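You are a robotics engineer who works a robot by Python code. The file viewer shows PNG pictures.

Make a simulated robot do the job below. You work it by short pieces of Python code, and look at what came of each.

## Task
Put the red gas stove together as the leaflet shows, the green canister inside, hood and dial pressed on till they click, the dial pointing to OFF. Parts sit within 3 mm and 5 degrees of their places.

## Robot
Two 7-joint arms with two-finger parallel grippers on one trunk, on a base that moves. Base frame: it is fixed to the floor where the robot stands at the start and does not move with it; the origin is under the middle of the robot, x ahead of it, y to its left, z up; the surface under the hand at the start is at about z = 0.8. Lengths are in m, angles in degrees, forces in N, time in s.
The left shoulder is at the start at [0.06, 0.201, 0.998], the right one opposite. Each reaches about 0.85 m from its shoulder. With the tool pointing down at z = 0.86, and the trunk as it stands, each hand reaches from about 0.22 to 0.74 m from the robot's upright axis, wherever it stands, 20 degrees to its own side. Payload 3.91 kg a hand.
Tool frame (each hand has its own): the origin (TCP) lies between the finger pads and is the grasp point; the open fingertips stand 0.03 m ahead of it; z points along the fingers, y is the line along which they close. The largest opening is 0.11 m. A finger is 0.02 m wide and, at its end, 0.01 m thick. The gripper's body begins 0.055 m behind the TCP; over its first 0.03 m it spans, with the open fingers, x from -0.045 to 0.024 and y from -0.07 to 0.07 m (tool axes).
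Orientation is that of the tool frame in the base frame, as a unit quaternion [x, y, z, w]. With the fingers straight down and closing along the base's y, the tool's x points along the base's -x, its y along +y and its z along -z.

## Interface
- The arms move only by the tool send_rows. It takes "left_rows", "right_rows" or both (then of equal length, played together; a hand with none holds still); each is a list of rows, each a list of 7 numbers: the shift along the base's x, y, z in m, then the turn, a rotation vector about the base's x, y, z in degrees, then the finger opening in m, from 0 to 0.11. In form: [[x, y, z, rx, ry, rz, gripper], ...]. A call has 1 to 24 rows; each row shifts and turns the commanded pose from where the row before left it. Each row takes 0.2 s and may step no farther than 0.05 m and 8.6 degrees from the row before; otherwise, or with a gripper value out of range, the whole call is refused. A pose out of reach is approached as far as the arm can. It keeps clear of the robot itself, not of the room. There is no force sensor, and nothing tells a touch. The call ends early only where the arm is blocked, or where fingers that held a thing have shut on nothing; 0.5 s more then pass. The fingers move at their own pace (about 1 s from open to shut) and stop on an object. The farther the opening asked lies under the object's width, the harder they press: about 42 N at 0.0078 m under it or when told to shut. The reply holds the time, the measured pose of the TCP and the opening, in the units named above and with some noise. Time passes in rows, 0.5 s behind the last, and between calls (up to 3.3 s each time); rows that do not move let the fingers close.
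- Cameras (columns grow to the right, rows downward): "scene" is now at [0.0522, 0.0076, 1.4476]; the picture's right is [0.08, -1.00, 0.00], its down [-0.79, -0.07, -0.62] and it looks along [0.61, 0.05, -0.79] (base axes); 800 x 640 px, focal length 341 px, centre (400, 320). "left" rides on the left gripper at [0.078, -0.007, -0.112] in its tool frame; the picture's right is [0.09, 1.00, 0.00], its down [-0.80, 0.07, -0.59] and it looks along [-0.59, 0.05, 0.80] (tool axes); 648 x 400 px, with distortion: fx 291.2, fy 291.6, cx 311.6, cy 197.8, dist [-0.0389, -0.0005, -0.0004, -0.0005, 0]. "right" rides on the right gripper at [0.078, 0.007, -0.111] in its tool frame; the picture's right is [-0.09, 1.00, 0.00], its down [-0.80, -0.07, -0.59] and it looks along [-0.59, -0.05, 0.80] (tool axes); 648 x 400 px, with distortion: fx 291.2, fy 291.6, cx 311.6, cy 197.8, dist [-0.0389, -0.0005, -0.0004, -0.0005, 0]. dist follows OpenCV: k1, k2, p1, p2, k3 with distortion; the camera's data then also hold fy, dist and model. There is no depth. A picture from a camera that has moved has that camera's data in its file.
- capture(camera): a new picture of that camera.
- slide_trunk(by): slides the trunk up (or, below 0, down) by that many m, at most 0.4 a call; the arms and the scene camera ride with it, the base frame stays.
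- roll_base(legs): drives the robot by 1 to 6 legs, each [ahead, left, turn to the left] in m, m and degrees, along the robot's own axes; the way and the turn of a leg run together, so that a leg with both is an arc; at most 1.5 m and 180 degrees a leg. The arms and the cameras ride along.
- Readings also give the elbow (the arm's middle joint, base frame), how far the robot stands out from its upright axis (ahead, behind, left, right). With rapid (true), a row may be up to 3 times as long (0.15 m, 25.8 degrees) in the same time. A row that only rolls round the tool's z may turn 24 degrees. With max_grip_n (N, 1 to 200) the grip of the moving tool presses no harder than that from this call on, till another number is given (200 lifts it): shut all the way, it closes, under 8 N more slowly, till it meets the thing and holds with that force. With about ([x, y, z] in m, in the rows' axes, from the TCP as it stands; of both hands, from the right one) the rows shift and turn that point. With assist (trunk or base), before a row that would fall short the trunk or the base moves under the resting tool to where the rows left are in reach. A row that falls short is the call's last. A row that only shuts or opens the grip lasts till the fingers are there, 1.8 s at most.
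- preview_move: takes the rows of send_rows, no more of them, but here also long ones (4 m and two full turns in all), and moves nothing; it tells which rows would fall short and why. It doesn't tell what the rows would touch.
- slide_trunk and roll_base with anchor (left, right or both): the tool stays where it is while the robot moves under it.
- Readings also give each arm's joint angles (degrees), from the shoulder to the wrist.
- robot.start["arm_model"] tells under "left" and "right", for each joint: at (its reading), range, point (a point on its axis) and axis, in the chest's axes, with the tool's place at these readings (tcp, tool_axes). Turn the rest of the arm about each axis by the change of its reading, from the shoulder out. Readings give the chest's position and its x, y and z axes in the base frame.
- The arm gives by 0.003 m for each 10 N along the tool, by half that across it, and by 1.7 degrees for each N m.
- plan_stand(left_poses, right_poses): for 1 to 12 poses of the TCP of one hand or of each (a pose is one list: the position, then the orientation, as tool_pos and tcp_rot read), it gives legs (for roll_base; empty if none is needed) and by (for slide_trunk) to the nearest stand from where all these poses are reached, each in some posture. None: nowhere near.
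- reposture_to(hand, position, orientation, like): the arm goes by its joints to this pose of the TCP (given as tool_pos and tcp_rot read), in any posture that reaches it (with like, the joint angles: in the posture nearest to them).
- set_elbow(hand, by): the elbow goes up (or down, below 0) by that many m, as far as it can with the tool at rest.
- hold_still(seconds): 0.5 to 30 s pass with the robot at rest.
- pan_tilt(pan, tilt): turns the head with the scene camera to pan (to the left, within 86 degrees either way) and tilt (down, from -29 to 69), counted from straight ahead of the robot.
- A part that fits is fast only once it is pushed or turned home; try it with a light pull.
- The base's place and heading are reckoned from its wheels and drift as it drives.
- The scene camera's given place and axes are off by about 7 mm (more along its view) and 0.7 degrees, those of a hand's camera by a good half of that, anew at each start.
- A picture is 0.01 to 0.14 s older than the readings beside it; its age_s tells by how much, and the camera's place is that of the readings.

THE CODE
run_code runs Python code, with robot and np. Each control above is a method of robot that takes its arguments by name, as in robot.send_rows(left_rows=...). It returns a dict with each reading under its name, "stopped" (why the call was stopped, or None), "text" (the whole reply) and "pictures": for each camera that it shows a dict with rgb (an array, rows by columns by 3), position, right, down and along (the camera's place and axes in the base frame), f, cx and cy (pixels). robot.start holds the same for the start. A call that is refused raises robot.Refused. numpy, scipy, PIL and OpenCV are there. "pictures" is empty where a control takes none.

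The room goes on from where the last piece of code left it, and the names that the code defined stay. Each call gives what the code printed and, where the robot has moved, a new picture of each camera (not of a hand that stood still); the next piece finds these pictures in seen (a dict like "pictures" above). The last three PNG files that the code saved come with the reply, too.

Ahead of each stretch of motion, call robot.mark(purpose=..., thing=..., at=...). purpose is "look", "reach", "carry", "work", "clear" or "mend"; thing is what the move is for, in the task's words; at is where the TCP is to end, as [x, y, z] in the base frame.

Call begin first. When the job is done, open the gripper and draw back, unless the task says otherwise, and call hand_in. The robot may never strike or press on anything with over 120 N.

Request:
begin()

```text
The code runs in /workdir/runs/start0.
time: 0.0
left_tool_pos: [0.4496, 0.3808, 1.0994]
left_tcp_rot: [-0.001, 1.0, 0.0, 0.0]
left_finger_gap: 0.1101
left_joint angles: [7.3, 14.0, -2.5, 72.0, -19.1, 90.4, -10.5]
left_elbow: [0.1419, 0.3251, 1.3039]
right_tool_pos: [0.3739, -0.0499, 1.1592]
right_tcp_rot: [0.0, 1.0, 0.0, -0.001]
right_finger_gap: 0.11
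right_joint angles: [-35.9, 17.5, 6.5, 78.2, -16.8, 97.9, 41.9]
right_elbow: [0.1416, -0.253, 1.3196]
trunk travel left (down, up): [-0.442, 0.148]
robot x, y, heading: [-0.0034, -0.0013, -0.1]
stands out: [0.495, 0.287, 0.451, 0.333]
chest position: [0.0018, 0.0003, 0.9984]
chest axes: [[1.0, 0.0, -0.0015], [0.0, 1.0, -0.0007], [0.0015, 0.0007, 1.0]]
head pan, tilt: [4.8, 51.9]
at 0 s; pictures: scene, right, left
```

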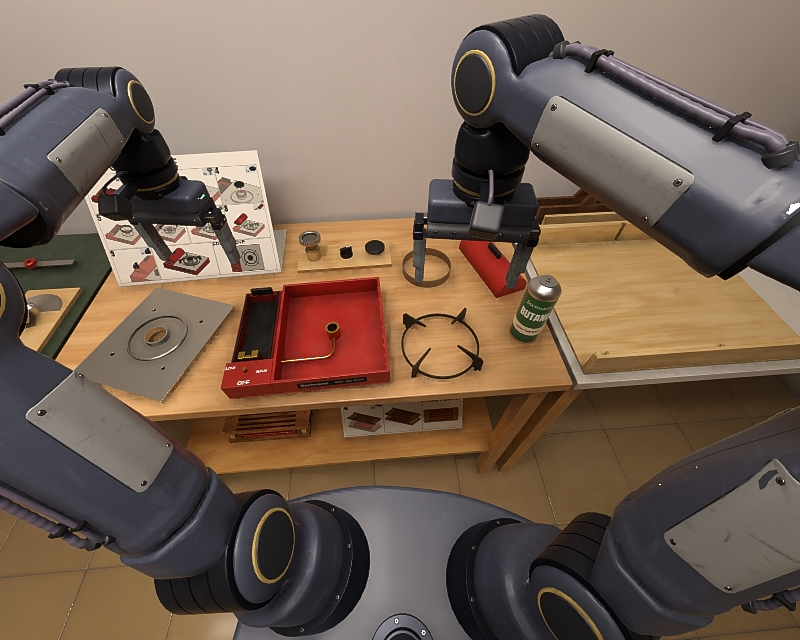

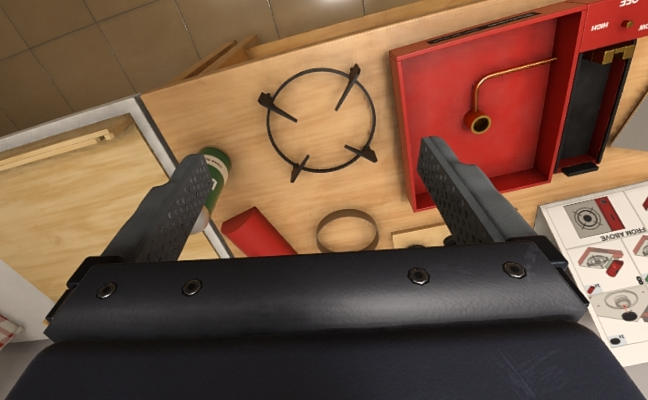

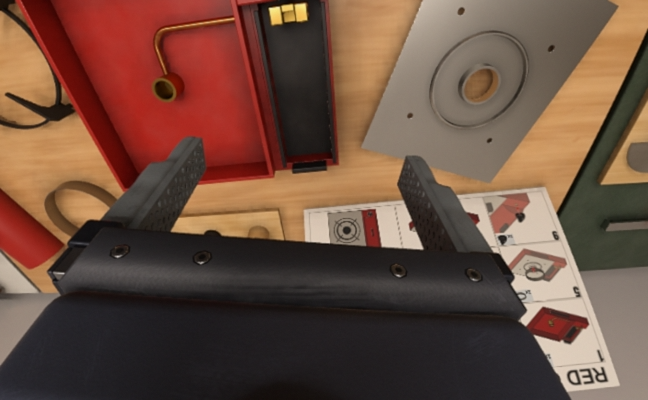

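```python
from PIL import Image
import cv2, json
S=robot.start
print(S.keys())
for k,v in S['pictures'].items():
    print(k,{a:b for a,b in v.items() if a!='rgb'})
    Image.fromarray(v['rgb']).save(f's0_{k}.png')
def crop(img,box,s,name):
    im=Image.fromarray(img).crop(box); im=im.resize((int(im.width*s),int(im.height*s)),Image.LANCZOS); im.save(name)
crop(S['pictures']['scene']['rgb'],(70,140,300,300),5,'a.png')
crop(S['pictures']['scene']['rgb'],(200,210,580,420),3.5,'b.png')
print(S['arm_model'])
```

```text
dict_keys(['stopped', 'text', 'time', 'left_tool_pos', 'left_tcp_rot', 'left_finger_gap', 'left_joint angles', 'left_elbow', 'right_tool_pos', 'right_tcp_rot', 'right_finger_gap', 'right_joint angles', 'right_elbow', 'trunk travel left (down, up)', 'robot x, y, heading', 'stands out', 'chest position', 'chest axes', 'head pan, tilt', 'pictures', 'arm_model'])
scene {'position': array([0.0522, 0.0076, 1.4476]), 'right': array([ 8.310e-02, -9.965e-01,  5.000e-04]), 'down': array([-0.7856, -0.0659, -0.6153]), 'along': array([ 0.6132,  0.0507, -0.7883]), 'f': 341.3, 'cx': 400.0, 'cy': 320.0, 'age_s': 0.053}
right {'position': array([ 0.2956, -0.0428,  1.2704]), 'right': array([ 8.850e-02,  9.961e-01, -4.000e-04]), 'down': array([ 0.8013, -0.071 ,  0.594 ]), 'along': array([ 0.5917, -0.0529, -0.8044]), 'f': 291.2, 'cx': 311.6, 'cy': 197.8, 'fy': 291.6, 'dist': array([-0.0389, -0.0005, -0.0004, -0.0005,  0.    ]), 'model': 'radial', 'age_s': 0.019}
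left {'position': array([0.3715, 0.3741, 1.2093]), 'right': array([-8.640e-02,  9.963e-01,  2.000e-04]), 'down': array([0.8015, 0.0693, 0.594 ]), 'along': array([ 0.5918,  0.0515, -0.8044]), 'f': 291.2, 'cx': 311.6, 'cy': 197.8, 'fy': 291.6, 'dist': array([-0.0389, -0.0005, -0.0004, -0.0005,  0.    ]), 'model': 'radial', 'age_s': 0.044}
{'left': {'at': [7.34, 14.02, -2.52, 72.04, -19.14, 90.35, -10.49], 'range': [[-129.0, 129.0], [-84.0, 118.0], [-147.0, 147.0], [2.0, 152.0], [-164.0, 164.0], [-115.0, 115.0], [-172.0, 172.0]], 'point': [[0.0587, 0.1457, -0.1508], [0.0585, 0.2008, 0.0004], [0.0827, 0.2374, 0.0918], [0.1392, 0.3228, 0.3051], [0.2374, 0.341, 0.306], [0.446, 0.3797, 0.3077], [0.4462, 0.3797, 0.2377]], 'axis': [[-0.0014, 0.3423, 0.9396], [-0.1272, 0.9319, -0.3397], [-0.2389, -0.3612, -0.9014], [-0.1694, 0.9295, -0.3276], [-0.9833, -0.1821, -0.0084], [-0.1821, 0.9833, 0.0003], [-0.0022, -0.0007, 1.0]], 'slides': [False, False, False, False, False, False, False], 'tcp': [0.4465, 0.3798, 0.1027], 'tool_axes': [[-1.0, -0.0001, -0.0022], [-0.0001, 1.0, 0.0007], [0.0022, 0.0007, -1.0]]}, 'right': {'at': [-35.88, 17.49, 6.49, 78.17, -16.82, 97.95, 41.94], 'range': [[-129.0, 129.0], [-84.0, 118.0], [-147.0, 147.0], [2.0, 152.0], [-164.0, 164.0], [-115.0, 115.0], [-172.0, 172.0]], 'point': [[0.0587, -0.1468, -0.151], [0.0585, -0.2021, 0.0002], [0.083, -0.2185, 0.0972], [0.1403, -0.2569, 0.3235], [0.2138, -0.1908, 0.3375], [0.3701, -0.0504, 0.3672], [0.3702, -0.0504, 0.2972]], 'axis': [[0.0014, 0.3435, -0.9392], [-0.5865, 0.761, 0.2774], [0.242, -0.1622, 0.9566], [-0.67, 0.6851, 0.2857], [0.7365, 0.6618, 0.1401], [-0.6683, 0.7439, -0.0008], [0.0019, 0.0007, -1.0]], 'slides': [False, False, False, False, False, False, False], 'tcp': [0.3705, -0.0503, 0.1622], 'tool_axes':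 [[-1.0, 0.0002, -0.0019], [0.0002, 1.0, 0.0007], [0.0019, 0.0007, -1.0]]}}
at 0 s; pictures: s0_left.png, a.png, b.png
```

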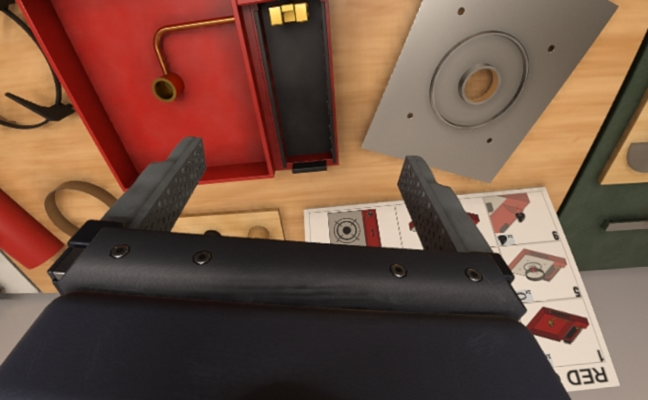

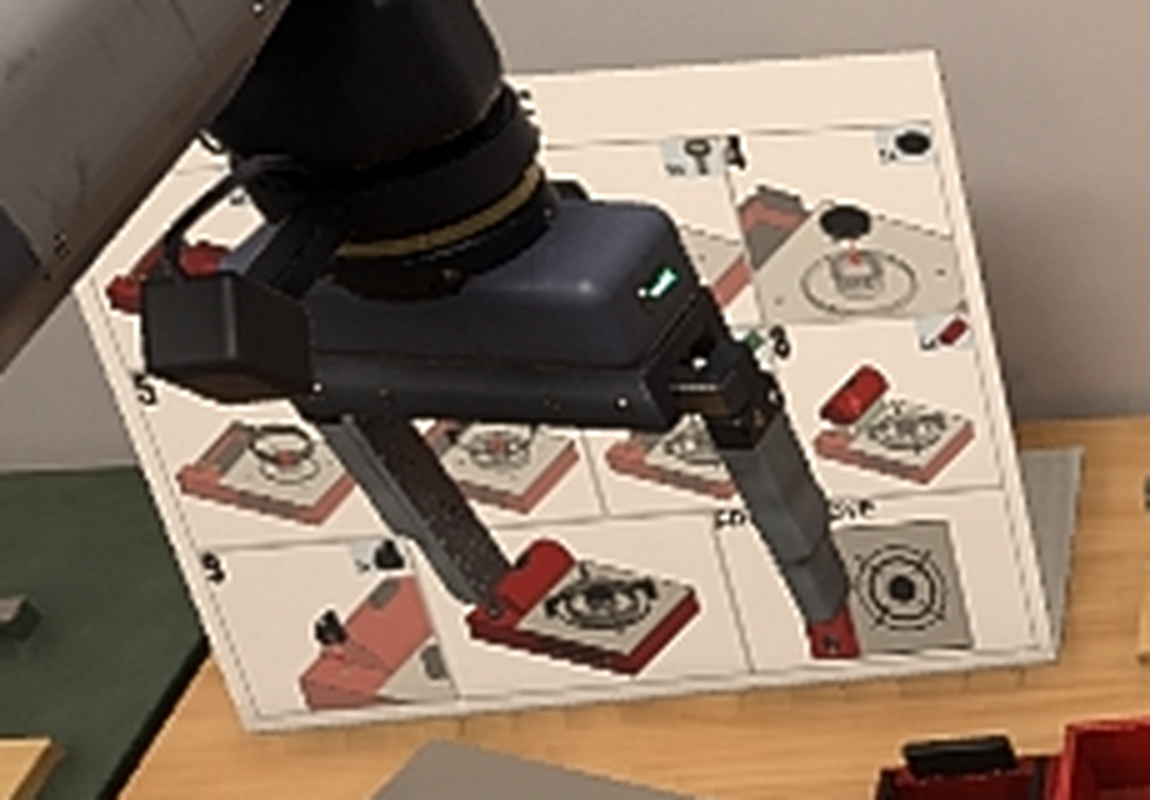

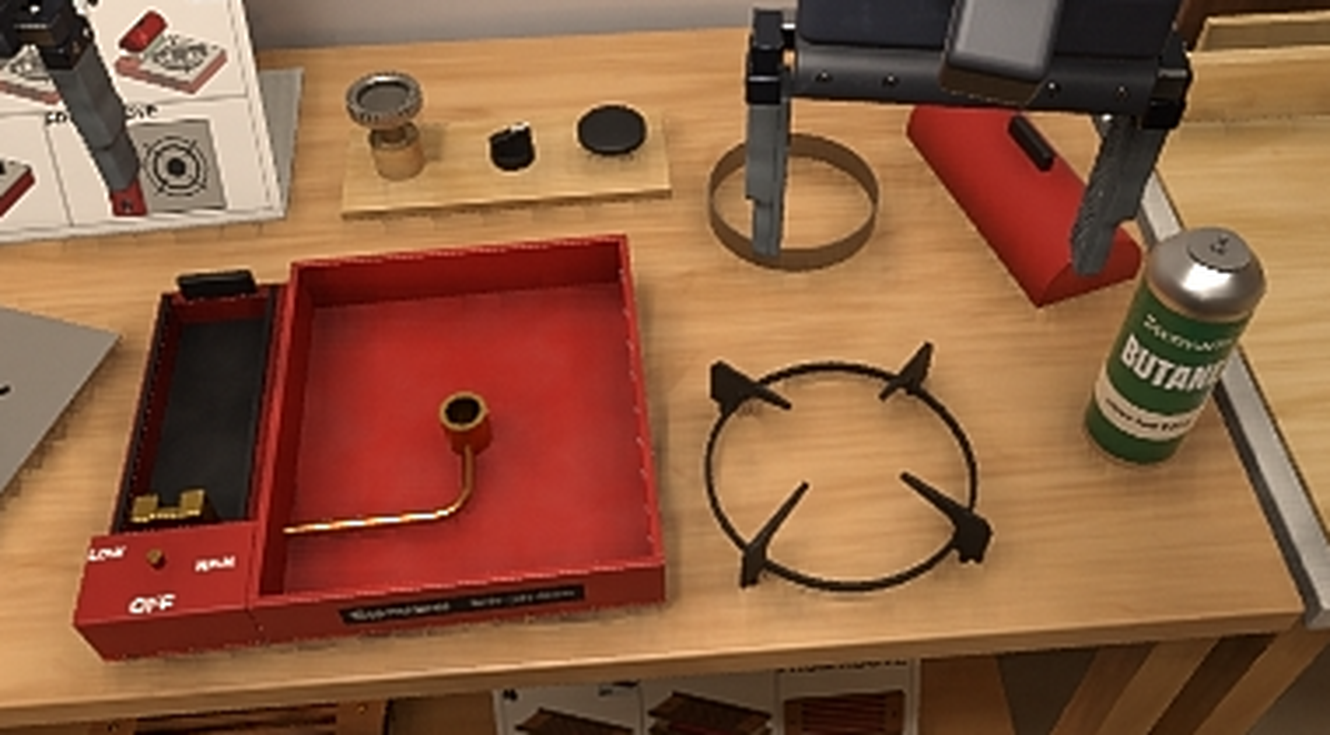

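```python
from scipy.spatial.transform import Rotation as Rot
from scipy.optimize import least_squares
def camR(c):
    M=np.array([c['right'],c['down'],c['along']],float)
    U,_,Vt=np.linalg.svd(M); return U@Vt
def camK(c): return np.array([[c['f'],0,c['cx']],[0,c.get('fy',c['f']),c['cy']],[0,0,1.]])
def camD(c): return np.array(c.get('dist',np.zeros(5)),float)
def ray(c,u,v):
    p=cv2.undistortPoints(np.array([[[u,v]]],float),camK(c),camD(c))[0,0]
    d=camR(c).T@np.array([p[0],p[1],1.]); return np.array(c['position'],float),d/np.linalg.norm(d)
def onz(c,u,v,z):
    o,d=ray(c,u,v); return o+d*(z-o[2])/d[2]
def proj(c,P):
    P=np.atleast_2d(np.array(P,float)); Q=(P-c['position'])@camR(c).T
    x=Q[:,0]/Q[:,2]; y=Q[:,1]/Q[:,2]; k1,k2,p1,p2,k3=camD(c); r2=x*x+y*y
    f=1+k1*r2+k2*r2*r2+k3*r2**3
    xd=x*f+2*p1*x*y+p2*(r2+2*x*x); yd=y*f+p1*(r2+2*y*y)+2*p2*x*y
    K=camK(c); return np.c_[K[0,0]*xd+K[0,2],K[1,1]*yd+K[1,2]]
def tri(obs):
    A=np.zeros((3,3));b=np.zeros(3)
    for c,u,v in obs:
        o,d=ray(c,u,v);M=np.eye(3)-np.outer(d,d);A+=M;b+=M@o
    P=np.linalg.solve(A,b)
    return P,[np.round(proj(c,P)[0]-[u,v],1).tolist() for c,u,v in obs]
from PIL import ImageDraw
def zoom(c,box,s,name,pts=None,grid=True,gamma=1.0):
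    img=c['rgb'] if isinstance(c,dict) else c
    if gamma!=1: img=(255*(img/255.)**gamma).astype(np.uint8)
    im=Image.fromarray(img).crop(box); im=im.resize((int(im.width*s),int(im.height*s)),Image.BICUBIC)
    d=ImageDraw.Draw(im)
    if grid:
        st=10 if s>=5 else (20 if s>=2.5 else 50)
        for u in range((box[0]//st+1)*st,box[2],st):
            X=(u+.5-box[0])*s; d.line([X,0,X,8],fill=(0,255,255)); d.text((X+2,8),str(u),fill=(0,255,255))
        for v in range((box[1]//st+1)*st,box[3],st):
            Y=(v+.5-box[1])*s; d.line([0,Y,8,Y],fill=(0,255,255)); d.text((10,Y-4),str(v),fill=(0,255,255))
        for u in range((box[0]//st+1)*st,box[2],st):
            for v in range((box[1]//st+1)*st,box[3],st):
                X=(u+.5-box[0])*s;Y=(v+.5-box[1])*s; d.point([(X,Y),(X+1,Y),(X,Y+1),(X-1,Y),(X,Y-1)],fill=(0,255,255))
    if pts is not None:
        for u,v in pts:
            X=(u+.5-box[0])*s;Y=(v+.5-box[1])*s; d.ellipse([X-1.5,Y-1.5,X+1.5,Y+1.5],fill=(0,255,0))
    im.save(name)
def ortho(c,z,xr,yr,res,name=None,grid=0.02,gamma=1.0):
    # top view: up = +x, left = +y
    xs=np.arange(xr[1],xr[0],-res); ys=np.arange(yr[1],yr[0],-res)
    X,Y=np.meshgrid(xs,ys,indexing='ij'); uv=proj(c,np.c_[X.ravel(),Y.ravel(),np.full(X.size,z)]).astype(np.float32)
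    out=cv2.remap(c['rgb'],uv[:,0].reshape(X.shape),uv[:,1].reshape(X.shape),cv2.INTER_CUBIC)
    if gamma!=1: out=(255*(out/255.)**gamma).astype(np.uint8)
    im=Image.fromarray(out)
    if name:
        d=ImageDraw.Draw(im)
        gx=np.arange(np.ceil(xr[0]/grid)*grid,xr[1],grid); gy=np.arange(np.ceil(yr[0]/grid)*grid,yr[1],grid)
        for x in gx: d.text((0,(xr[1]-x)/res-5),f'{x:.2f}',fill=(0,255,255))
        for y in gy: d.text(((yr[1]-y)/res-10,0),f'{y:.2f}',fill=(0,255,255))
        for x in gx:
            for y in gy:
                a,b=(yr[1]-y)/res,(xr[1]-x)/res; d.line([a-2,b,a+2,b],fill=(0,255,255)); d.line([a,b-2,a,b+2],fill=(0,255,255))
        im.save(name)
    return out
def avgcap(cam,n=6):
    ps=[robot.capture(camera=cam)['pictures'][cam] for i in range(n)]
    c=dict(ps[-1]); c['rgb']=np.clip(np.mean([p['rgb'].astype(float) for p in ps],0)+.5,0,255).astype(np.uint8)
    for k in ['position','right','down','along']: c[k]=np.mean([p[k] for p in ps],0)
    return c
np.set_printoptions(precision=4,suppress=True,linewidth=150)
P0={k:avgcap(k) for k in ['scene','left','right']}
print(robot.capture(camera='scene')['text'])
zoom(P0['scene'],(205,265,405,410),6,'a.png')
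zoom(P0['right'],(380,0,648,230),4.5,'b.png')
zoom(P0['left'],(100,0,360,210),4.5,'c.png')
```

```text
taken
at 0 s; pictures: a.png, b.png, c.png
```

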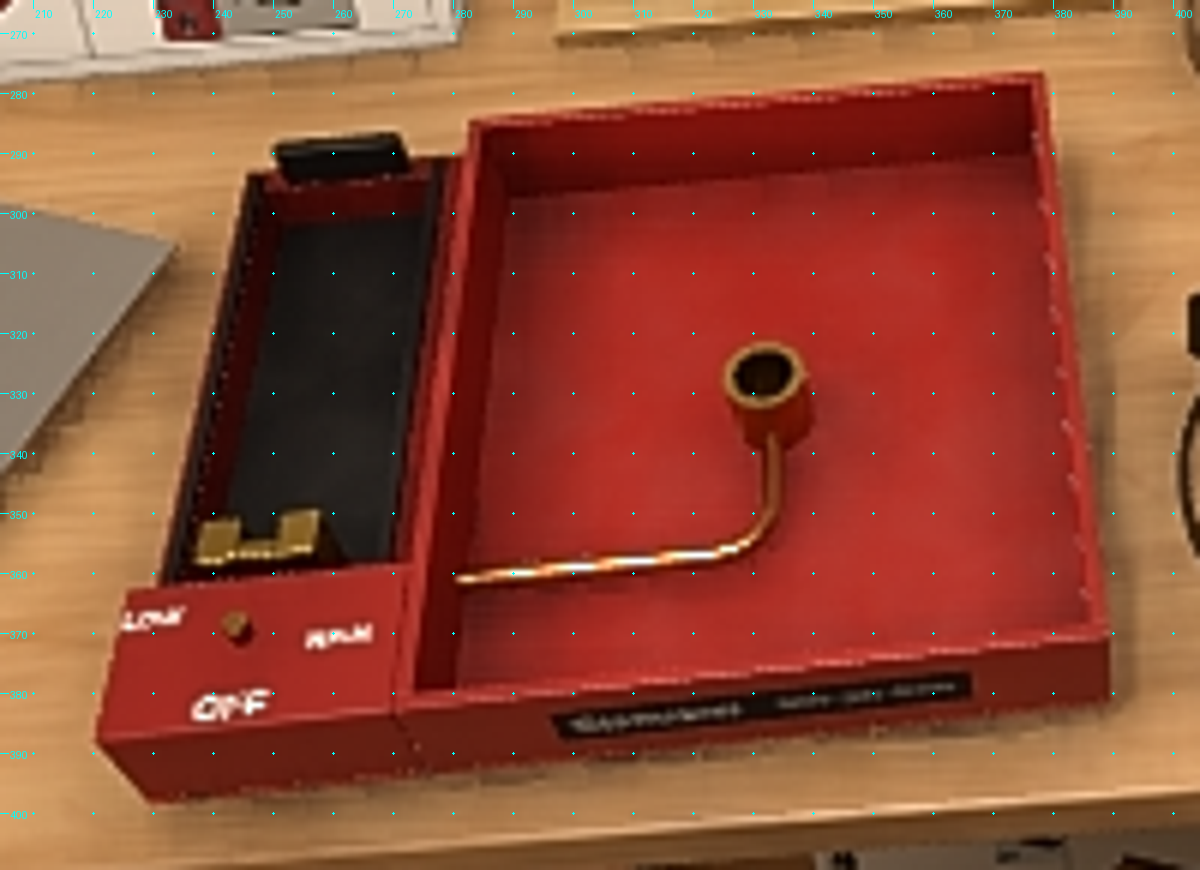

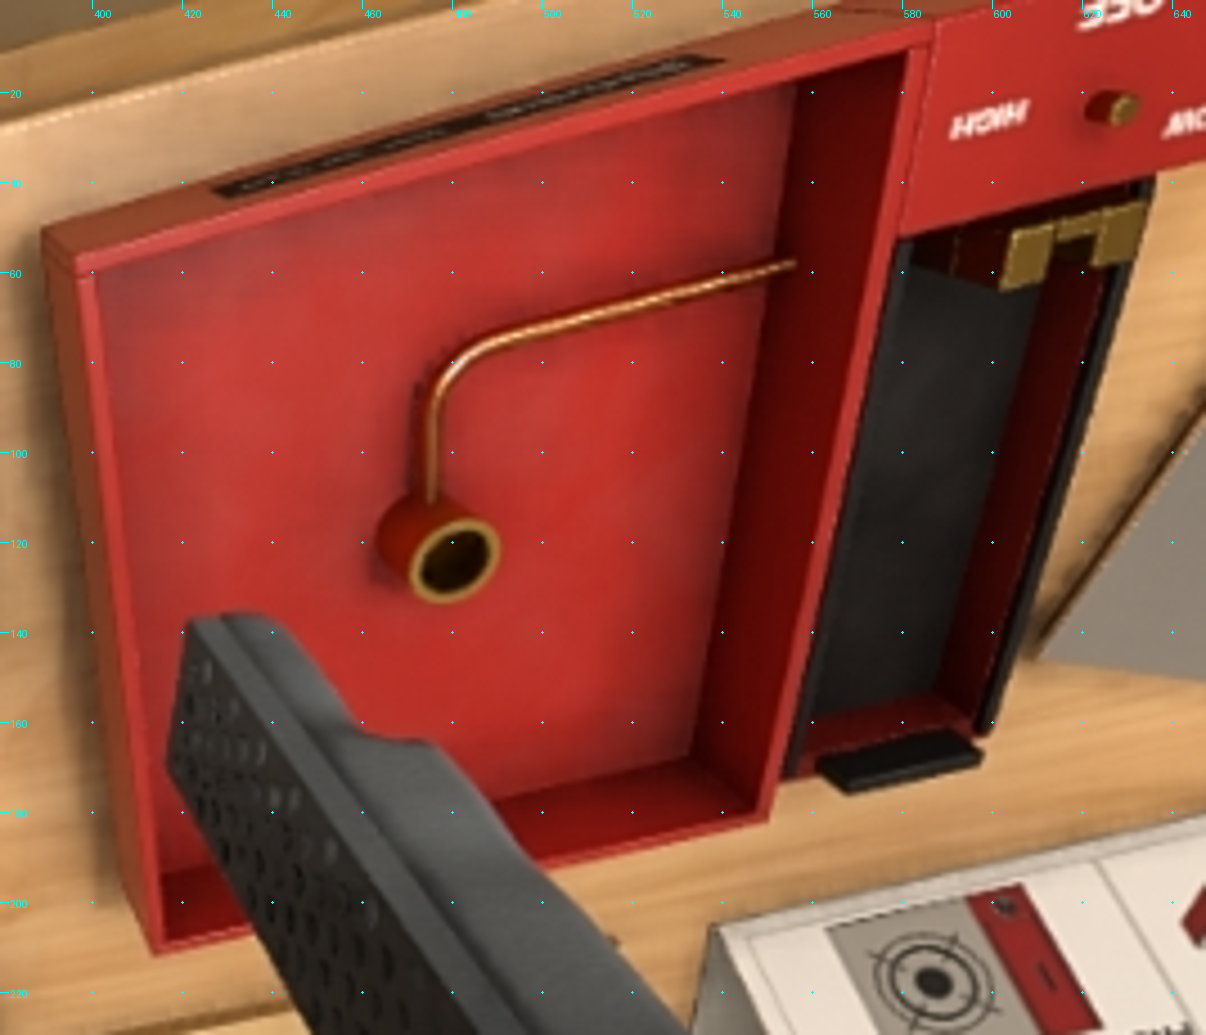

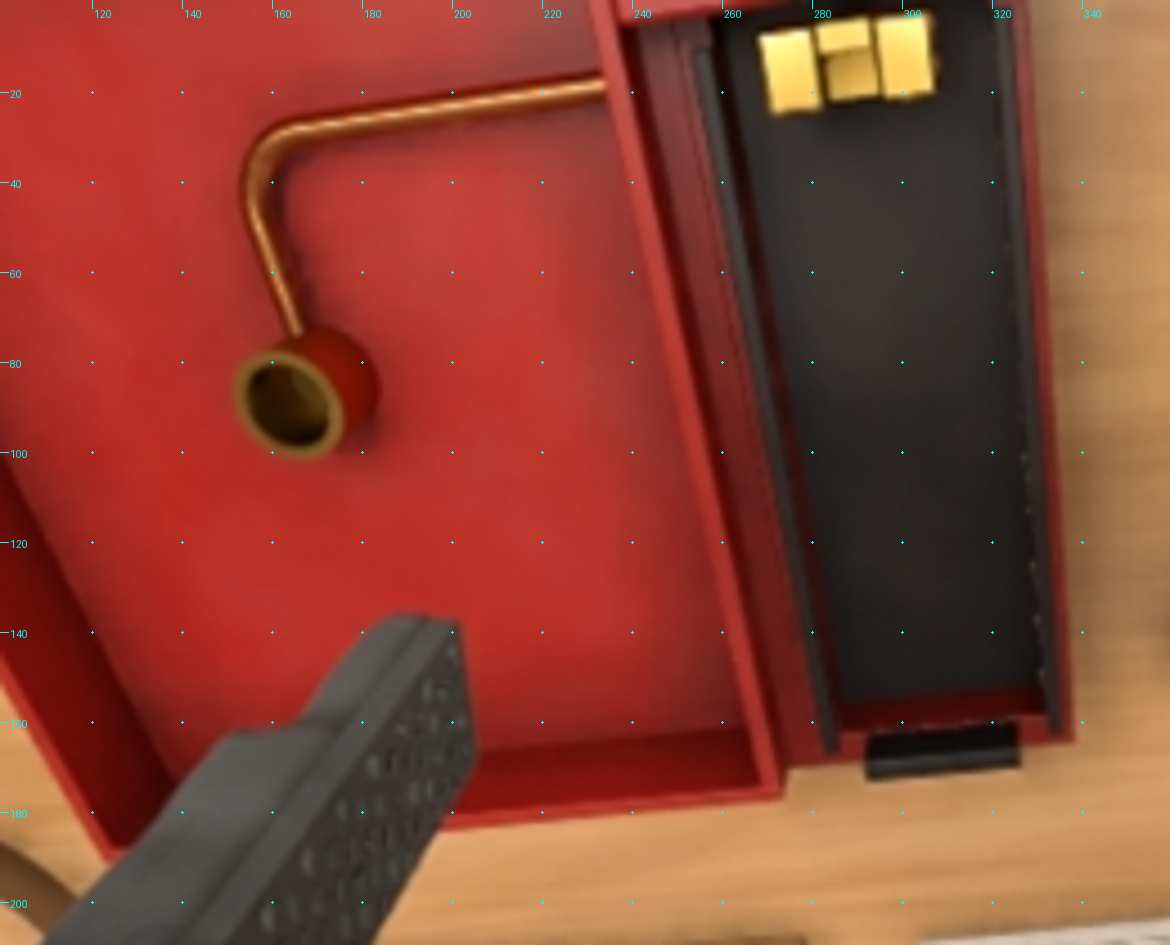

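```python
sc,lf,rt=P0['scene'],P0['left'],P0['right']
def Z(box,s,X,Y): return (box[0]+X/s-.5,box[1]+Y/s-.5)
A=lambda X,Y:(sc,*Z((205,265),6,X,Y)); B=lambda X,Y:(rt,*Z((380,0),4.5,X,Y)); C=lambda X,Y:(lf,*Z((100,0),4.5,X,Y))
obs0={'socket':[A(764,375),B(454,560),C(288,404)],
 'farL':[A(470,120),B(768,820),C(783,798)],
 'farR':[A(1044,71),B(154,953),C(110,862)],
 'nearR':[A(1109,637),B(75,262)],
 'nearL':[A(394,709),B(934,25)],
 'shaft':[A(235,623),B(1125,109)],
 'bayFarL':[A(247,174),C(1075,741)],
 'platecorner':[A(178,245),B(1038,658),(lf,362,147.5)],
 'nearRbot':[A(1109,697),B(41,231)],
 'brassR':[A(318,509),B(1000,290),C(771,114)],
 'brassL':[A(203,522),B(1134,259),C(936,94)],
}
for k,o in obs0.items(): print(k,*tri(o))
zoom(sc,(65,270,245,410),6,'a.png')
zoom(lf,(350,0,630,200),4,'b.png')
im=Image.fromarray(lf['rgb']).crop((290,180,630,400)).rotate(180).resize((1360,880),Image.BICUBIC);im.save('c.png')
```

```text
socket [0.49   0.1992 0.8442] [[-2.0, -0.3], [-2.5, -0.1], [-1.1, 0.0]]
farL [0.596  0.3379 0.8606] [[-2.2, -1.3], [-2.9, -1.3], [-1.2, -0.1]]
farR [0.6456 0.1121 0.8549] [[-1.0, -0.5], [-1.3, -1.2], [-0.5, 0.7]]
nearR [0.3787 0.0566 0.868 ] [[-0.7, -0.5], [-1.2, -0.6]]
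nearL [0.3312 0.2744 0.8783] [[-1.1, -1.5], [-2.3, -1.9]]
shaft [0.3515 0.3285 0.8885] [[-1.0, -1.6], [-2.1, -2.1]]
bayFarL [0.5881 0.4338 0.8242] [[0.0, -0.0], [0.0, -0.1]]
platecorner [0.5606 0.4637 0.8147] [[-3.0, -1.7], [-3.6, -0.8], [-1.7, -1.0]]
nearRbot [0.3778 0.0567 0.8276] [[-0.3, -0.2], [-0.4, -0.2]]
brassR [0.4064 0.3332 0.8658] [[-3.1, -0.6], [-4.4, 1.0], [-2.0, -1.4]]
brassL [0.3988 0.3705 0.8665] [[-3.3, -1.1], [-5.1, 0.7], [-1.9, -1.9]]
at 0 s; pictures: a.png, b.png, c.png
```

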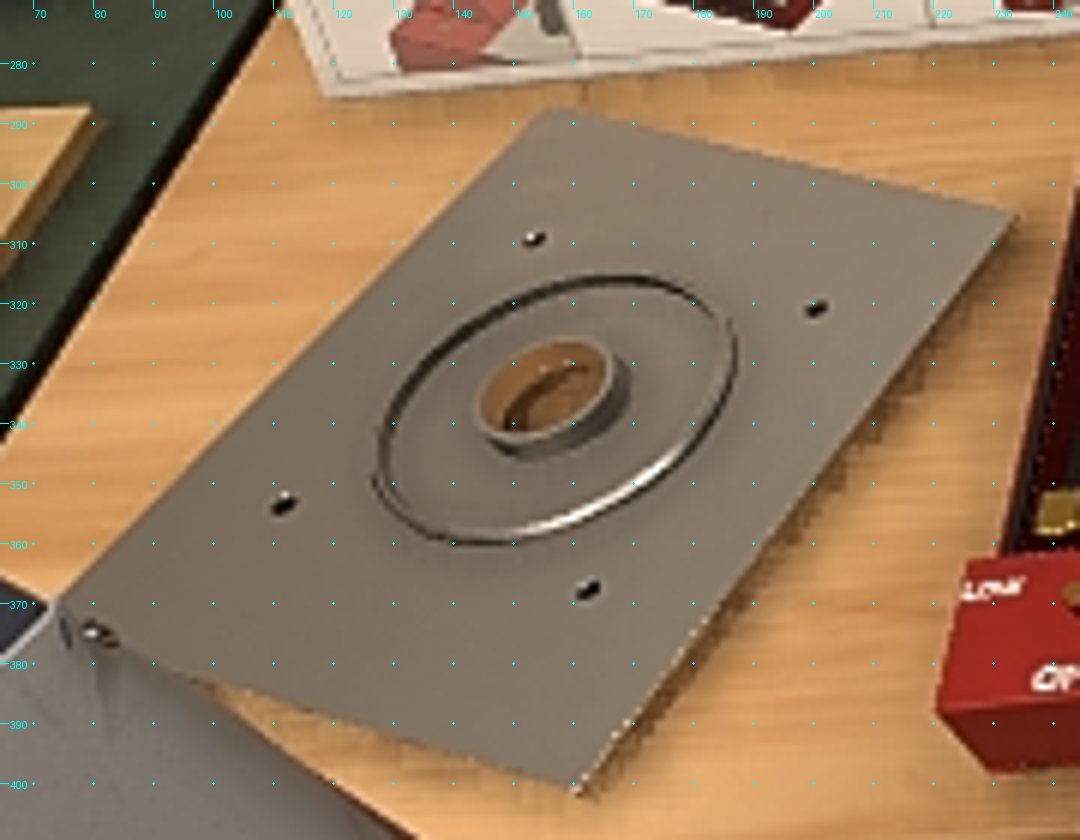

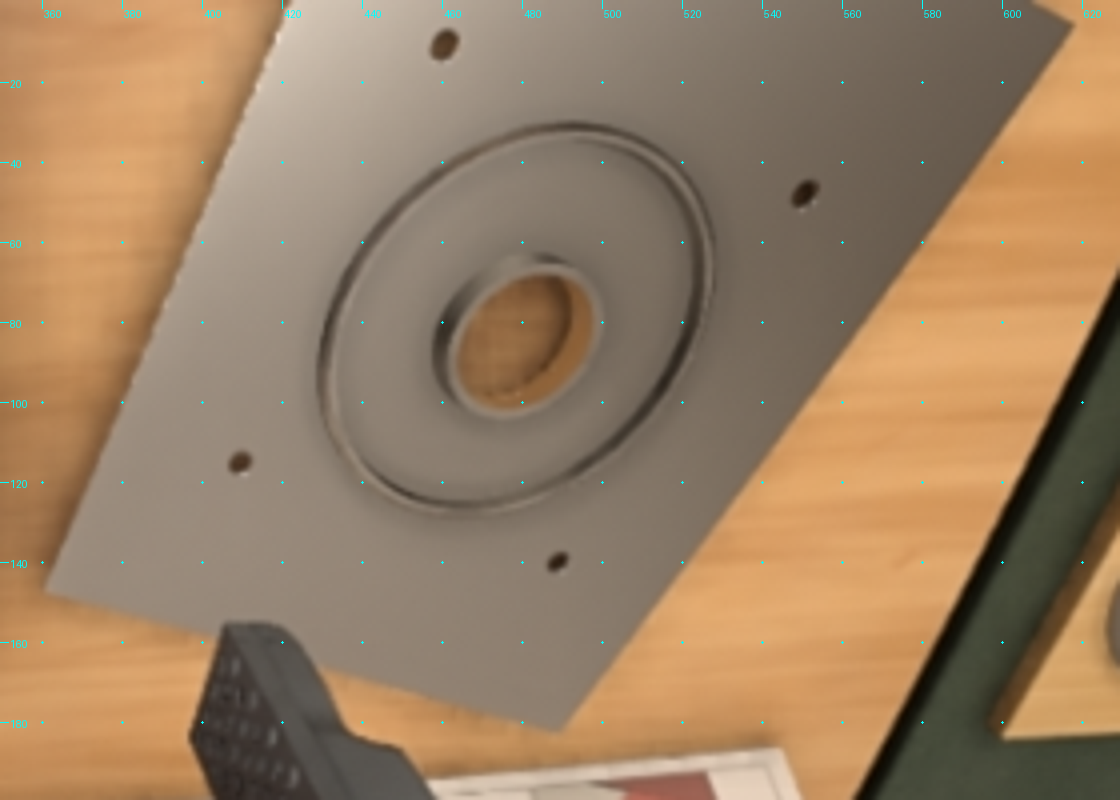

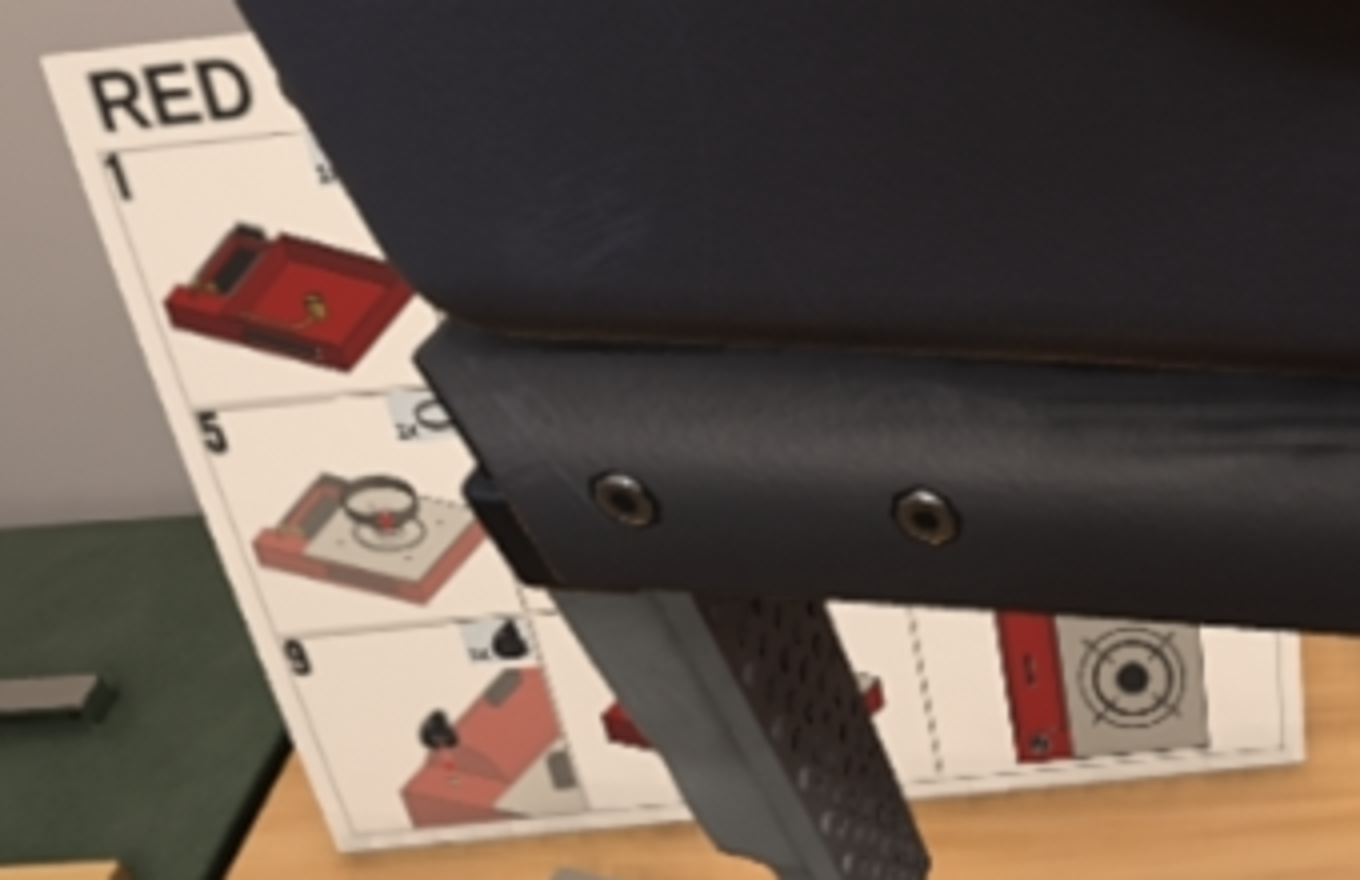

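```python
A=lambda X,Y:(sc,*Z((65,270),6,X,Y)); C=lambda X,Y:(lf,*Z((350,0),4,X,Y))
o2={'h1':[A(816,308),C(240,462)],'h2':[A(533,239),C(558,561)],'h3':[A(284,504),C(805,194)],'h4':[A(588,589),C(444,45)],
'c1':[A(1018,213),C(45,592)],'c2':[A(547,106),C(563,733)],'col':[A(545,392),C(525,340)],'leafBL':[A(326,98),C(779,747)],'leafBR':[(sc,280.5,271.5),(lf,303.5,209.5),(rt,537.3,205.3)]}
for k,o in o2.items(): print(k,*tri(o),onz(*o[0],0.803),onz(*o[1],0.803))
print(onz(sc,119,285.5,.8),onz(sc,280.5,271.5,.8))
for z in [1.0,1.03,1.06,1.09]: print(onz(sc,257,150,z),onz(lf,620,386,z))
```

```text
h1 [0.5132 0.5288 0.7985] [[-0.7, 0.4], [-0.9, 0.7]] [0.5112 0.5241 0.803 ] [0.5105 0.5281 0.803 ]
h2 [0.5413 0.6658 0.7947] [[-1.1, 0.2], [-1.6, 0.6]] [0.5361 0.6552 0.803 ] [0.5368 0.662  0.803 ]
h3 [0.405  0.6837 0.8037] [[-2.1, 0.0], [-3.3, 0.7]] [0.4059 0.6799 0.803 ] [0.4037 0.6883 0.803 ]
h4 [0.3791 0.5515 0.8037] [[-1.5, 0.4], [-2.4, 1.3]] [0.3806 0.5493 0.803 ] [0.3775 0.5542 0.803 ]
c1 [0.5725 0.469  0.7945] [[-0.1, 0.1], [-0.2, 0.3]] [0.5663 0.4628 0.803 ] [0.568  0.4673 0.803 ]
c2 [0.6302 0.7191 0.776 ] [[-1.0, 0.3], [-1.4, 0.6]] [0.6082 0.6884 0.803 ] [0.6128 0.6996 0.803 ]
col [0.4593 0.6096 0.8067] [[-1.5, 0.3], [-2.3, 0.9]] [0.4628 0.6102 0.803 ] [0.4586 0.6144 0.803 ]
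leafBL [0.6266 0.8217 0.7775] [[-1.7, -0.1], [-2.4, 0.0]] [0.6048 0.7862 0.803 ] [0.6111 0.7996 0.803 ]
leafBR [0.6944 0.387  0.8058] [[-1.2, -1.5], [-0.4, -0.4], [-1.6, -1.3]] [0.6919 0.3837 0.803 ] [0.6975 0.3879 0.803 ]
[0.6085 0.79   0.8   ] [0.6949 0.3854 0.8   ]
[0.9525 0.4728 1.    ] [0.9357 1.0389 1.    ]
[0.8922 0.4417 1.03  ] [0.8549 0.9436 1.03  ]
[0.8318 0.4105 1.06  ] [0.774  0.8483 1.06  ]
[0.7715 0.3793 1.09  ] [0.6931 0.753  1.09  ]
at 0 s; pictures: none, as the robot has not moved
```

```python
R0=Rot.from_quat([0,1,0,0])
def ori(yaw=0,tilt=0,roll=0): return Rot.from_euler('z',yaw,degrees=True)*Rot.from_euler('y',-tilt,degrees=True)*Rot.from_euler('x',roll,degrees=True)*R0
CMD={h:[np.array(S[h+'_tool_pos']),Rot.from_quat(S[h+'_tcp_rot']),0.11] for h in ['left','right']}
LAST={'r':S}
MOUNT={}
for h in ['left','right']:
    c=P0[h]; Rt=Rot.from_quat(S[h+'_tcp_rot']).as_matrix()
    MOUNT[h]=(Rt.T@(c['position']-np.array(S[h+'_tool_pos'])),camR(c)@Rt)
def simcam(h,p,R):
    c=dict(P0[h]); Rt=R.as_matrix(); c['position']=np.array(p)+Rt@MOUNT[h][0]; M=MOUNT[h][1]@Rt.T
    c['right'],c['down'],c['along']=M; return c
def plan(h,wps,v=0.04,w=7.5,n=None,blend=0.03,ease=True):
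    # wps: list of (pos, Rot or None, grip or None); rounded corners, eased ends
    p,R,g=CMD[h]; W=[(np.array(p,float),R,g)]
    for a in wps:
        a=list(a)+[None]*(3-len(a)); q=W[-1]
        W.append((q[0] if a[0] is None else np.array(a[0],float),q[1] if a[1] is None else a[1],q[2] if a[2] is None else a[2]))
    L=[max(np.linalg.norm(b[0]-a[0])/v,np.degrees((b[1]*a[1].inv()).magnitude())/w,1e-3) for a,b in zip(W,W[1:])]
    cum=np.r_[0,np.cumsum(L)]; T=cum[-1]
    def lin(s):
        i=min(max(np.searchsorted(cum,s,'right')-1,0),len(L)-1); f=(s-cum[i])/L[i]; a,b=W[i],W[i+1]
        return a[0]+f*(b[0]-a[0]),Rot.from_rotvec(f*(b[1]*a[1].inv()).as_rotvec())*a[1],a[2]+f*(b[2]-a[2])
    def at(s):
        p,R,g=lin(s)
        for i in range(1,len(L)):
            r=min(blend/v,L[i-1]/2,L[i]/2)
            if r>0 and abs(s-cum[i])<r:
                t=(s-cum[i]+r)/(2*r); p=(1-t)**2*lin(cum[i]-r)[0]+2*t*(1-t)*W[i][0]+t*t*lin(cum[i]+r)[0]
        return p,R,g
    def prof(n):
        k=np.ones(n)
        if ease and n>=3:
            k[0]=0.55;k[-1]=0.35
            if n>=4:k[-2]=0.75
        return k
    if n is None:
        n=1
        while prof(n).sum()<T-1e-6: n+=1
    k=prof(n); ss=np.cumsum(k)/k.sum()*T
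    rows=[];pp,Rp=W[0][0],W[0][1]
    for s in ss:
        p,R,g=at(s); rows.append([*(p-pp),*np.degrees((R*Rp.inv()).as_rotvec()),float(np.clip(g,0,0.11))]); pp,Rp=p,R
    return [[float(x) for x in r] for r in rows],list(W[-1])
def report(r,hs=('left','right')):
    LAST['r']=r
    print('t',r['time'],'stopped:',r['stopped'])
    for h in hs:
        p=np.array(r[h+'_tool_pos']);R=Rot.from_quat(r[h+'_tcp_rot'])
        print(h,p,'err mm',np.round((p-CMD[h][0])*1000,1),'rot err',np.round(np.degrees((R*CMD[h][1].inv()).as_rotvec()),2),'gap',r[h+'_finger_gap'],'q',r[h+'_joint angles'])
    if r['stopped']: print(r['text'])
def go(h,wps,grip_n=None,**kw):
    rows,end=plan(h,wps,**kw); ex={} if grip_n is None else {'max_grip_n':grip_n}
    for i in range(0,len(rows),24):
        r=robot.send_rows(**{h+'_rows':rows[i:i+24]},**ex)
        if r['stopped']: break
    CMD[h]=end; report(r,[h])
    if r['stopped']: CMD[h]=[np.array(r[h+'_tool_pos']),Rot.from_quat(r[h+'_tcp_rot']),end[2]]
    return r
def go2(lw,rw,lk={},rk={},**ex):
    n=max(len(plan('left',lw,**lk)[0]),len(plan('right',rw,**rk)[0]))
    a,ea=plan('left',lw,n=n,**lk);b,eb=plan('right',rw,n=n,**rk)
    for i in range(0,n,24):
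        r=robot.send_rows(left_rows=a[i:i+24],right_rows=b[i:i+24],**ex)
        if r['stopped']: break
    CMD['left']=ea;CMD['right']=eb;report(r)
    if r['stopped']:
        for h in CMD: CMD[h]=[np.array(r[h+'_tool_pos']),Rot.from_quat(r[h+'_tcp_rot']),CMD[h][2]]
    return r
def prev(h,wps,**kw):
    rows,_=plan(h,wps,**kw); n=len(rows)
    if n>24: kw['n']=24; rows,_=plan(h,wps,**kw)
    print(n,'rows:',robot.preview_move(**{h+'_rows':rows})['text'])
LC=np.array([[0.609,0.795,.8],[0.695,0.385,.8],[0.83,0.412,1.06],[0.745,0.822,1.06]])
for p,y,t in [((0.52,0.565,1.075),8,40),((0.52,0.565,1.06),8,42),((0.53,0.57,1.04),8,44)]:
    print(proj(simcam('left',p,ori(y,t)),LC).round(0).tolist())
    prev('left',[(p,ori(y,t))])
prev('left',[((0.46,0.61,0.835),ori(-10))])
```

```text
[[501.0, 3.0], [146.0, -12.0], [161.0, 224.0], [460.0, 240.0]]
7 rows: every row is in reach
[[508.0, 4.0], [140.0, -12.0], [161.0, 227.0], [460.0, 244.0]]
8 rows: every row is in reach
[[519.0, 2.0], [125.0, -17.0], [154.0, 234.0], [462.0, 252.0]]
8 rows: every row is in reach
11 rows: every row is in reach
at 0 s; pictures: scene
```

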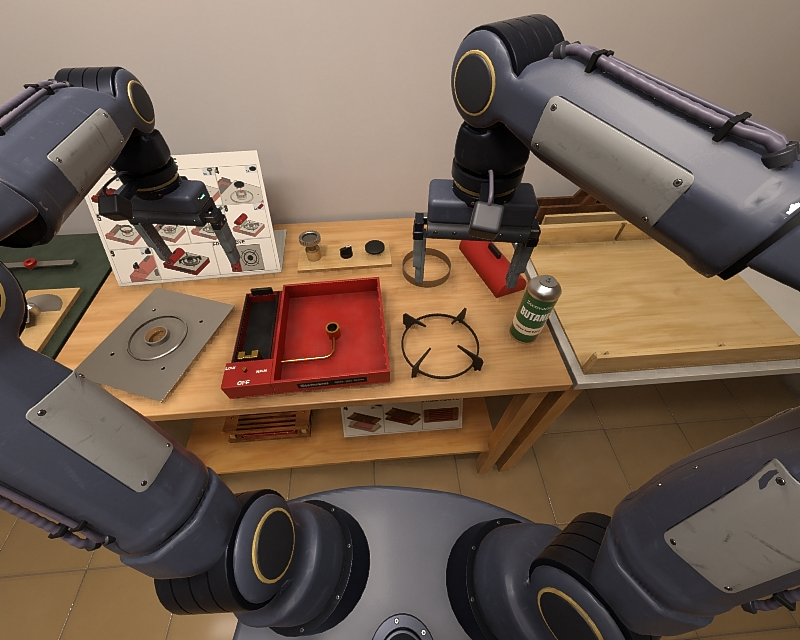

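```python
VIEWS=[]
def snap(cams,n=5):
    out={}
    for k in cams:
        c=avgcap(k,n); c['name']=k; c['id']=len(VIEWS); r=LAST['r']
        c['read']={a:b for a,b in r.items() if a not in('pictures','text','arm_model')}
        VIEWS.append(c); out[k]=c; print('view',c['id'],k)
    return out
for k in ['scene','left','right']:
    P0[k]['name']=k;P0[k]['id']=len(VIEWS);P0[k]['read']={a:b for a,b in S.items() if a not in('pictures','text','arm_model')};VIEWS.append(P0[k])
robot.mark(purpose='look',thing='leaflet',at=[0.50,0.575,1.05])
go('left',[((0.50,0.575,1.05),ori(6,40))])
P1=snap(['scene','left'])
Image.fromarray(P1['left']['rgb']).crop((110,0,530,280)).rotate(180).resize((1470,980),Image.BICUBIC).save('a.png')
zoom(P1['scene'],(70,140,300,300),6,'b.png',grid=False)
```

```text
t 2.8 stopped: None
left [0.5004 0.5733 1.0496] err mm [ 0.4 -1.7 -0.4] rot err [-0.03  0.08  0.09] gap 0.1101 q [37.3, 16.1, -4.5, 74.8, 16.0, 45.3, -49.2]
view 3 scene
view 4 left
at 3 s; pictures: scene, left, a.png, b.png
```

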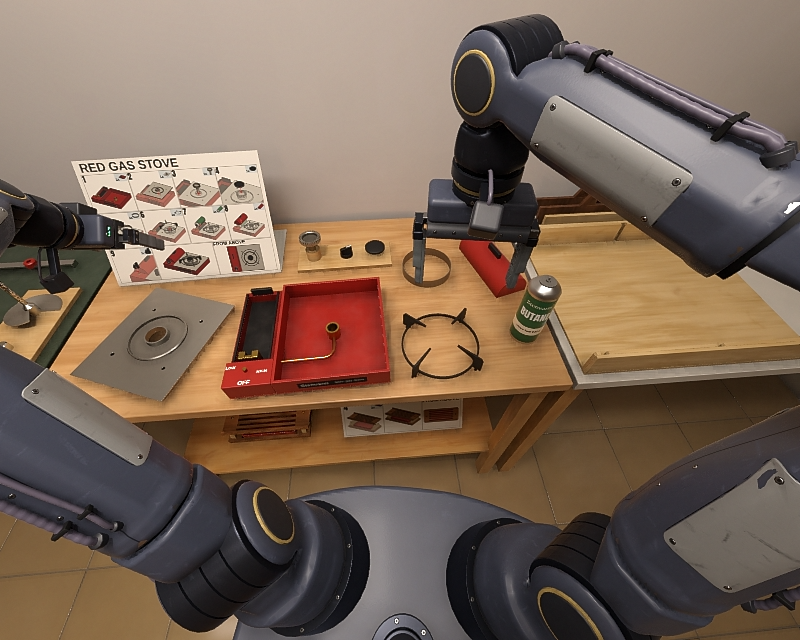

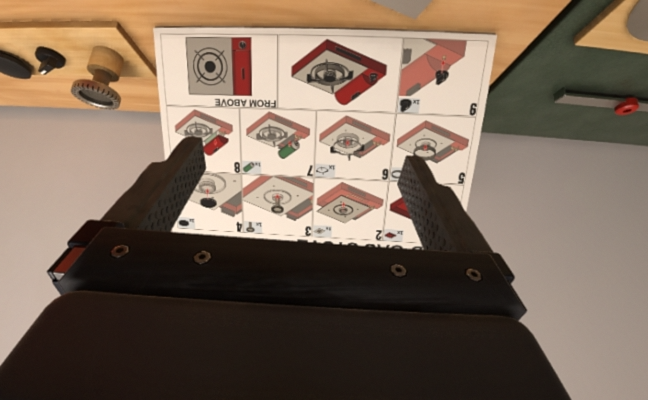

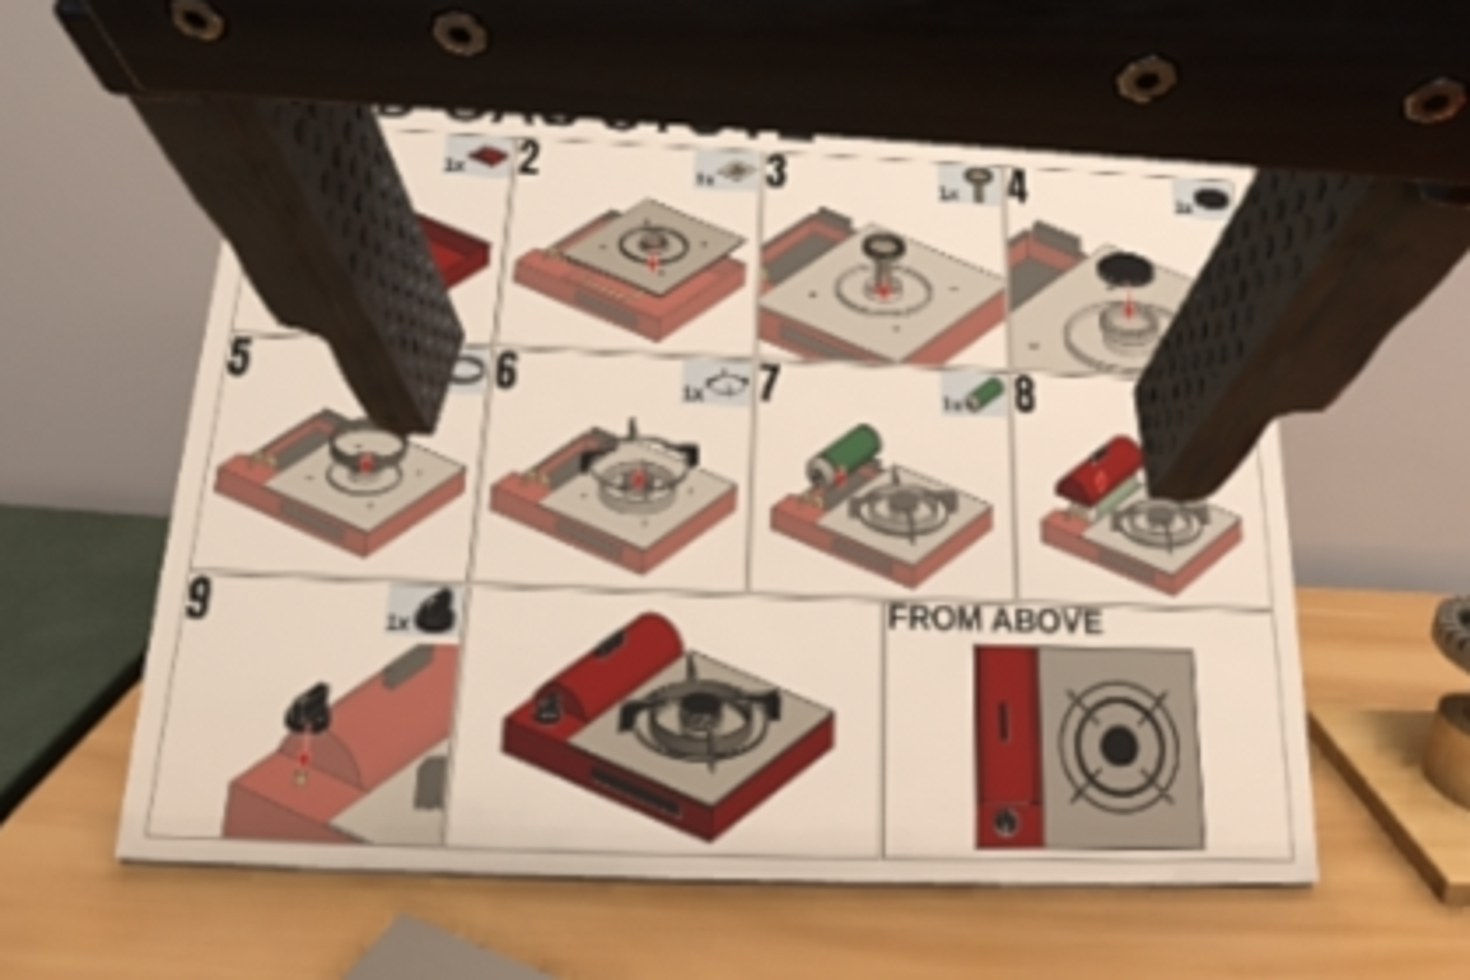

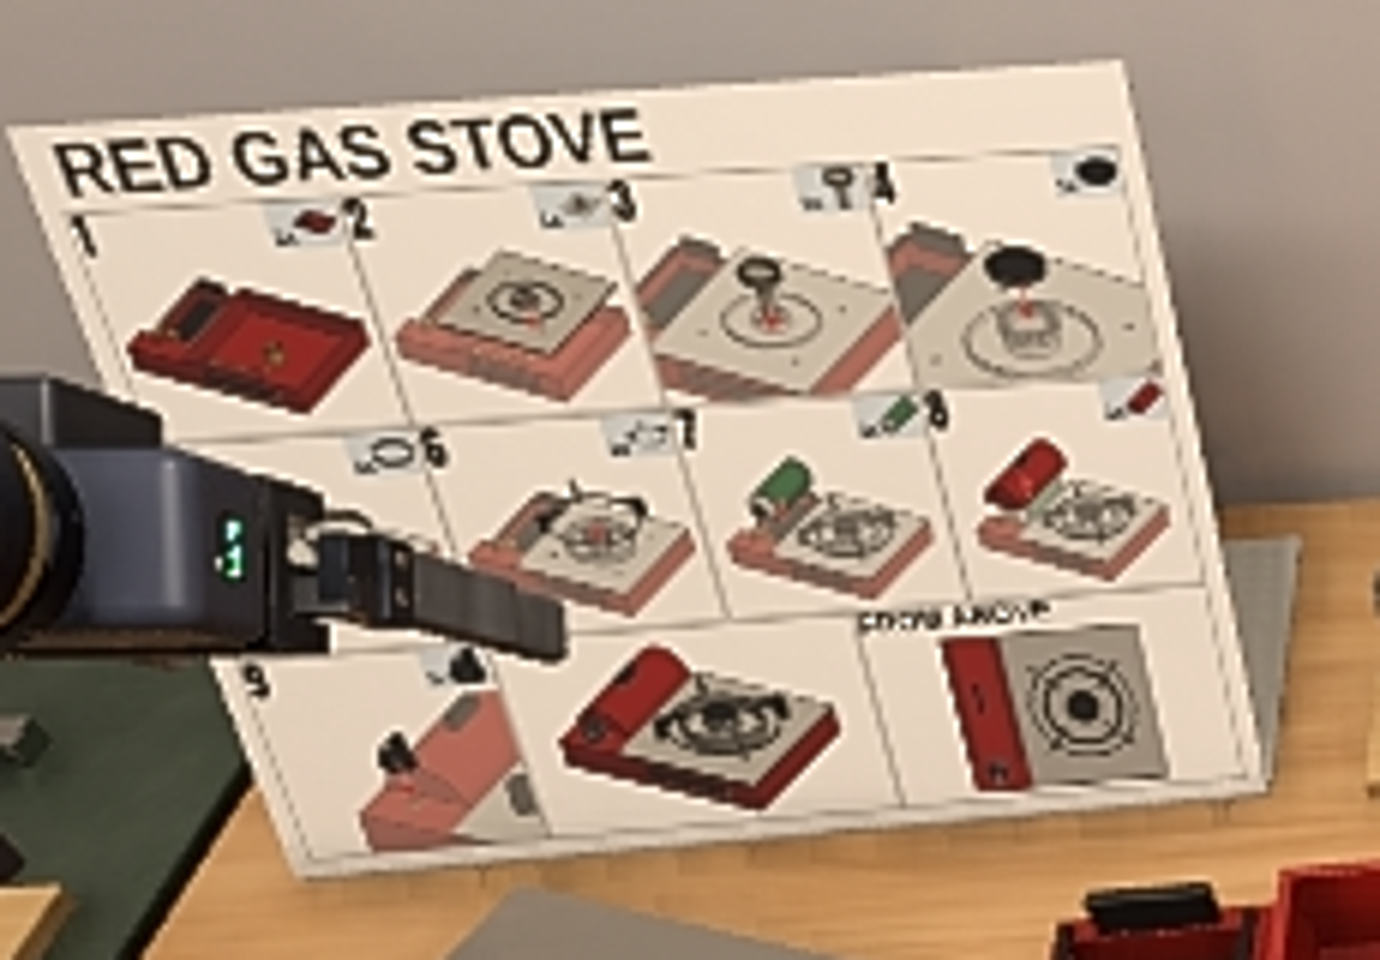

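```python
L1=avgcap('left',12)
im=Image.fromarray(L1['rgb'])
im.crop((175,30,480,120)).rotate(180).resize((305*5,90*5),Image.LANCZOS).save('a.png')
im.crop((170,105,400,180)).rotate(180).resize((230*7,75*7),Image.LANCZOS).save('b.png')
zoom(L1,(0,10,170,120),8,'c.png',gamma=0.7)
print(LAST['r']['text'])
```

```text
time: 2.8
left_tool_pos: [0.5004, 0.5733, 1.0496]
left_tcp_rot: [-0.05, 0.939, 0.018, 0.341]
left_finger_gap: 0.1101
left_joint angles: [37.3, 16.1, -4.5, 74.8, 16.0, 45.3, -49.2]
left_elbow: [0.1325, 0.3658, 1.2826]
right_tool_pos: [0.3734, -0.0483, 1.1596]
right_tcp_rot: [0.0, 1.0, -0.001, -0.001]
right_finger_gap: 0.11
right_joint angles: [-35.9, 17.6, 6.5, 78.1, -16.8, 98.0, 41.9]
right_elbow: [0.1421, -0.2543, 1.3211]
left joints allow a turn about the tool's z of: [130.0, -240.0]
trunk travel left (down, up): [-0.442, 0.148]
robot x, y, heading: [-0.0034, -0.0013, -0.1]
stands out: [0.533, 0.287, 0.644, 0.332]
chest position: [0.0017, 0.0006, 0.9984]
chest axes: [[1.0, 0.0, -0.0014], [0.0, 1.0, -0.001], [0.0014, 0.001, 1.0]]
head pan, tilt: [4.8, 51.9]
at 3 s; pictures: a.png, b.png, c.png
```

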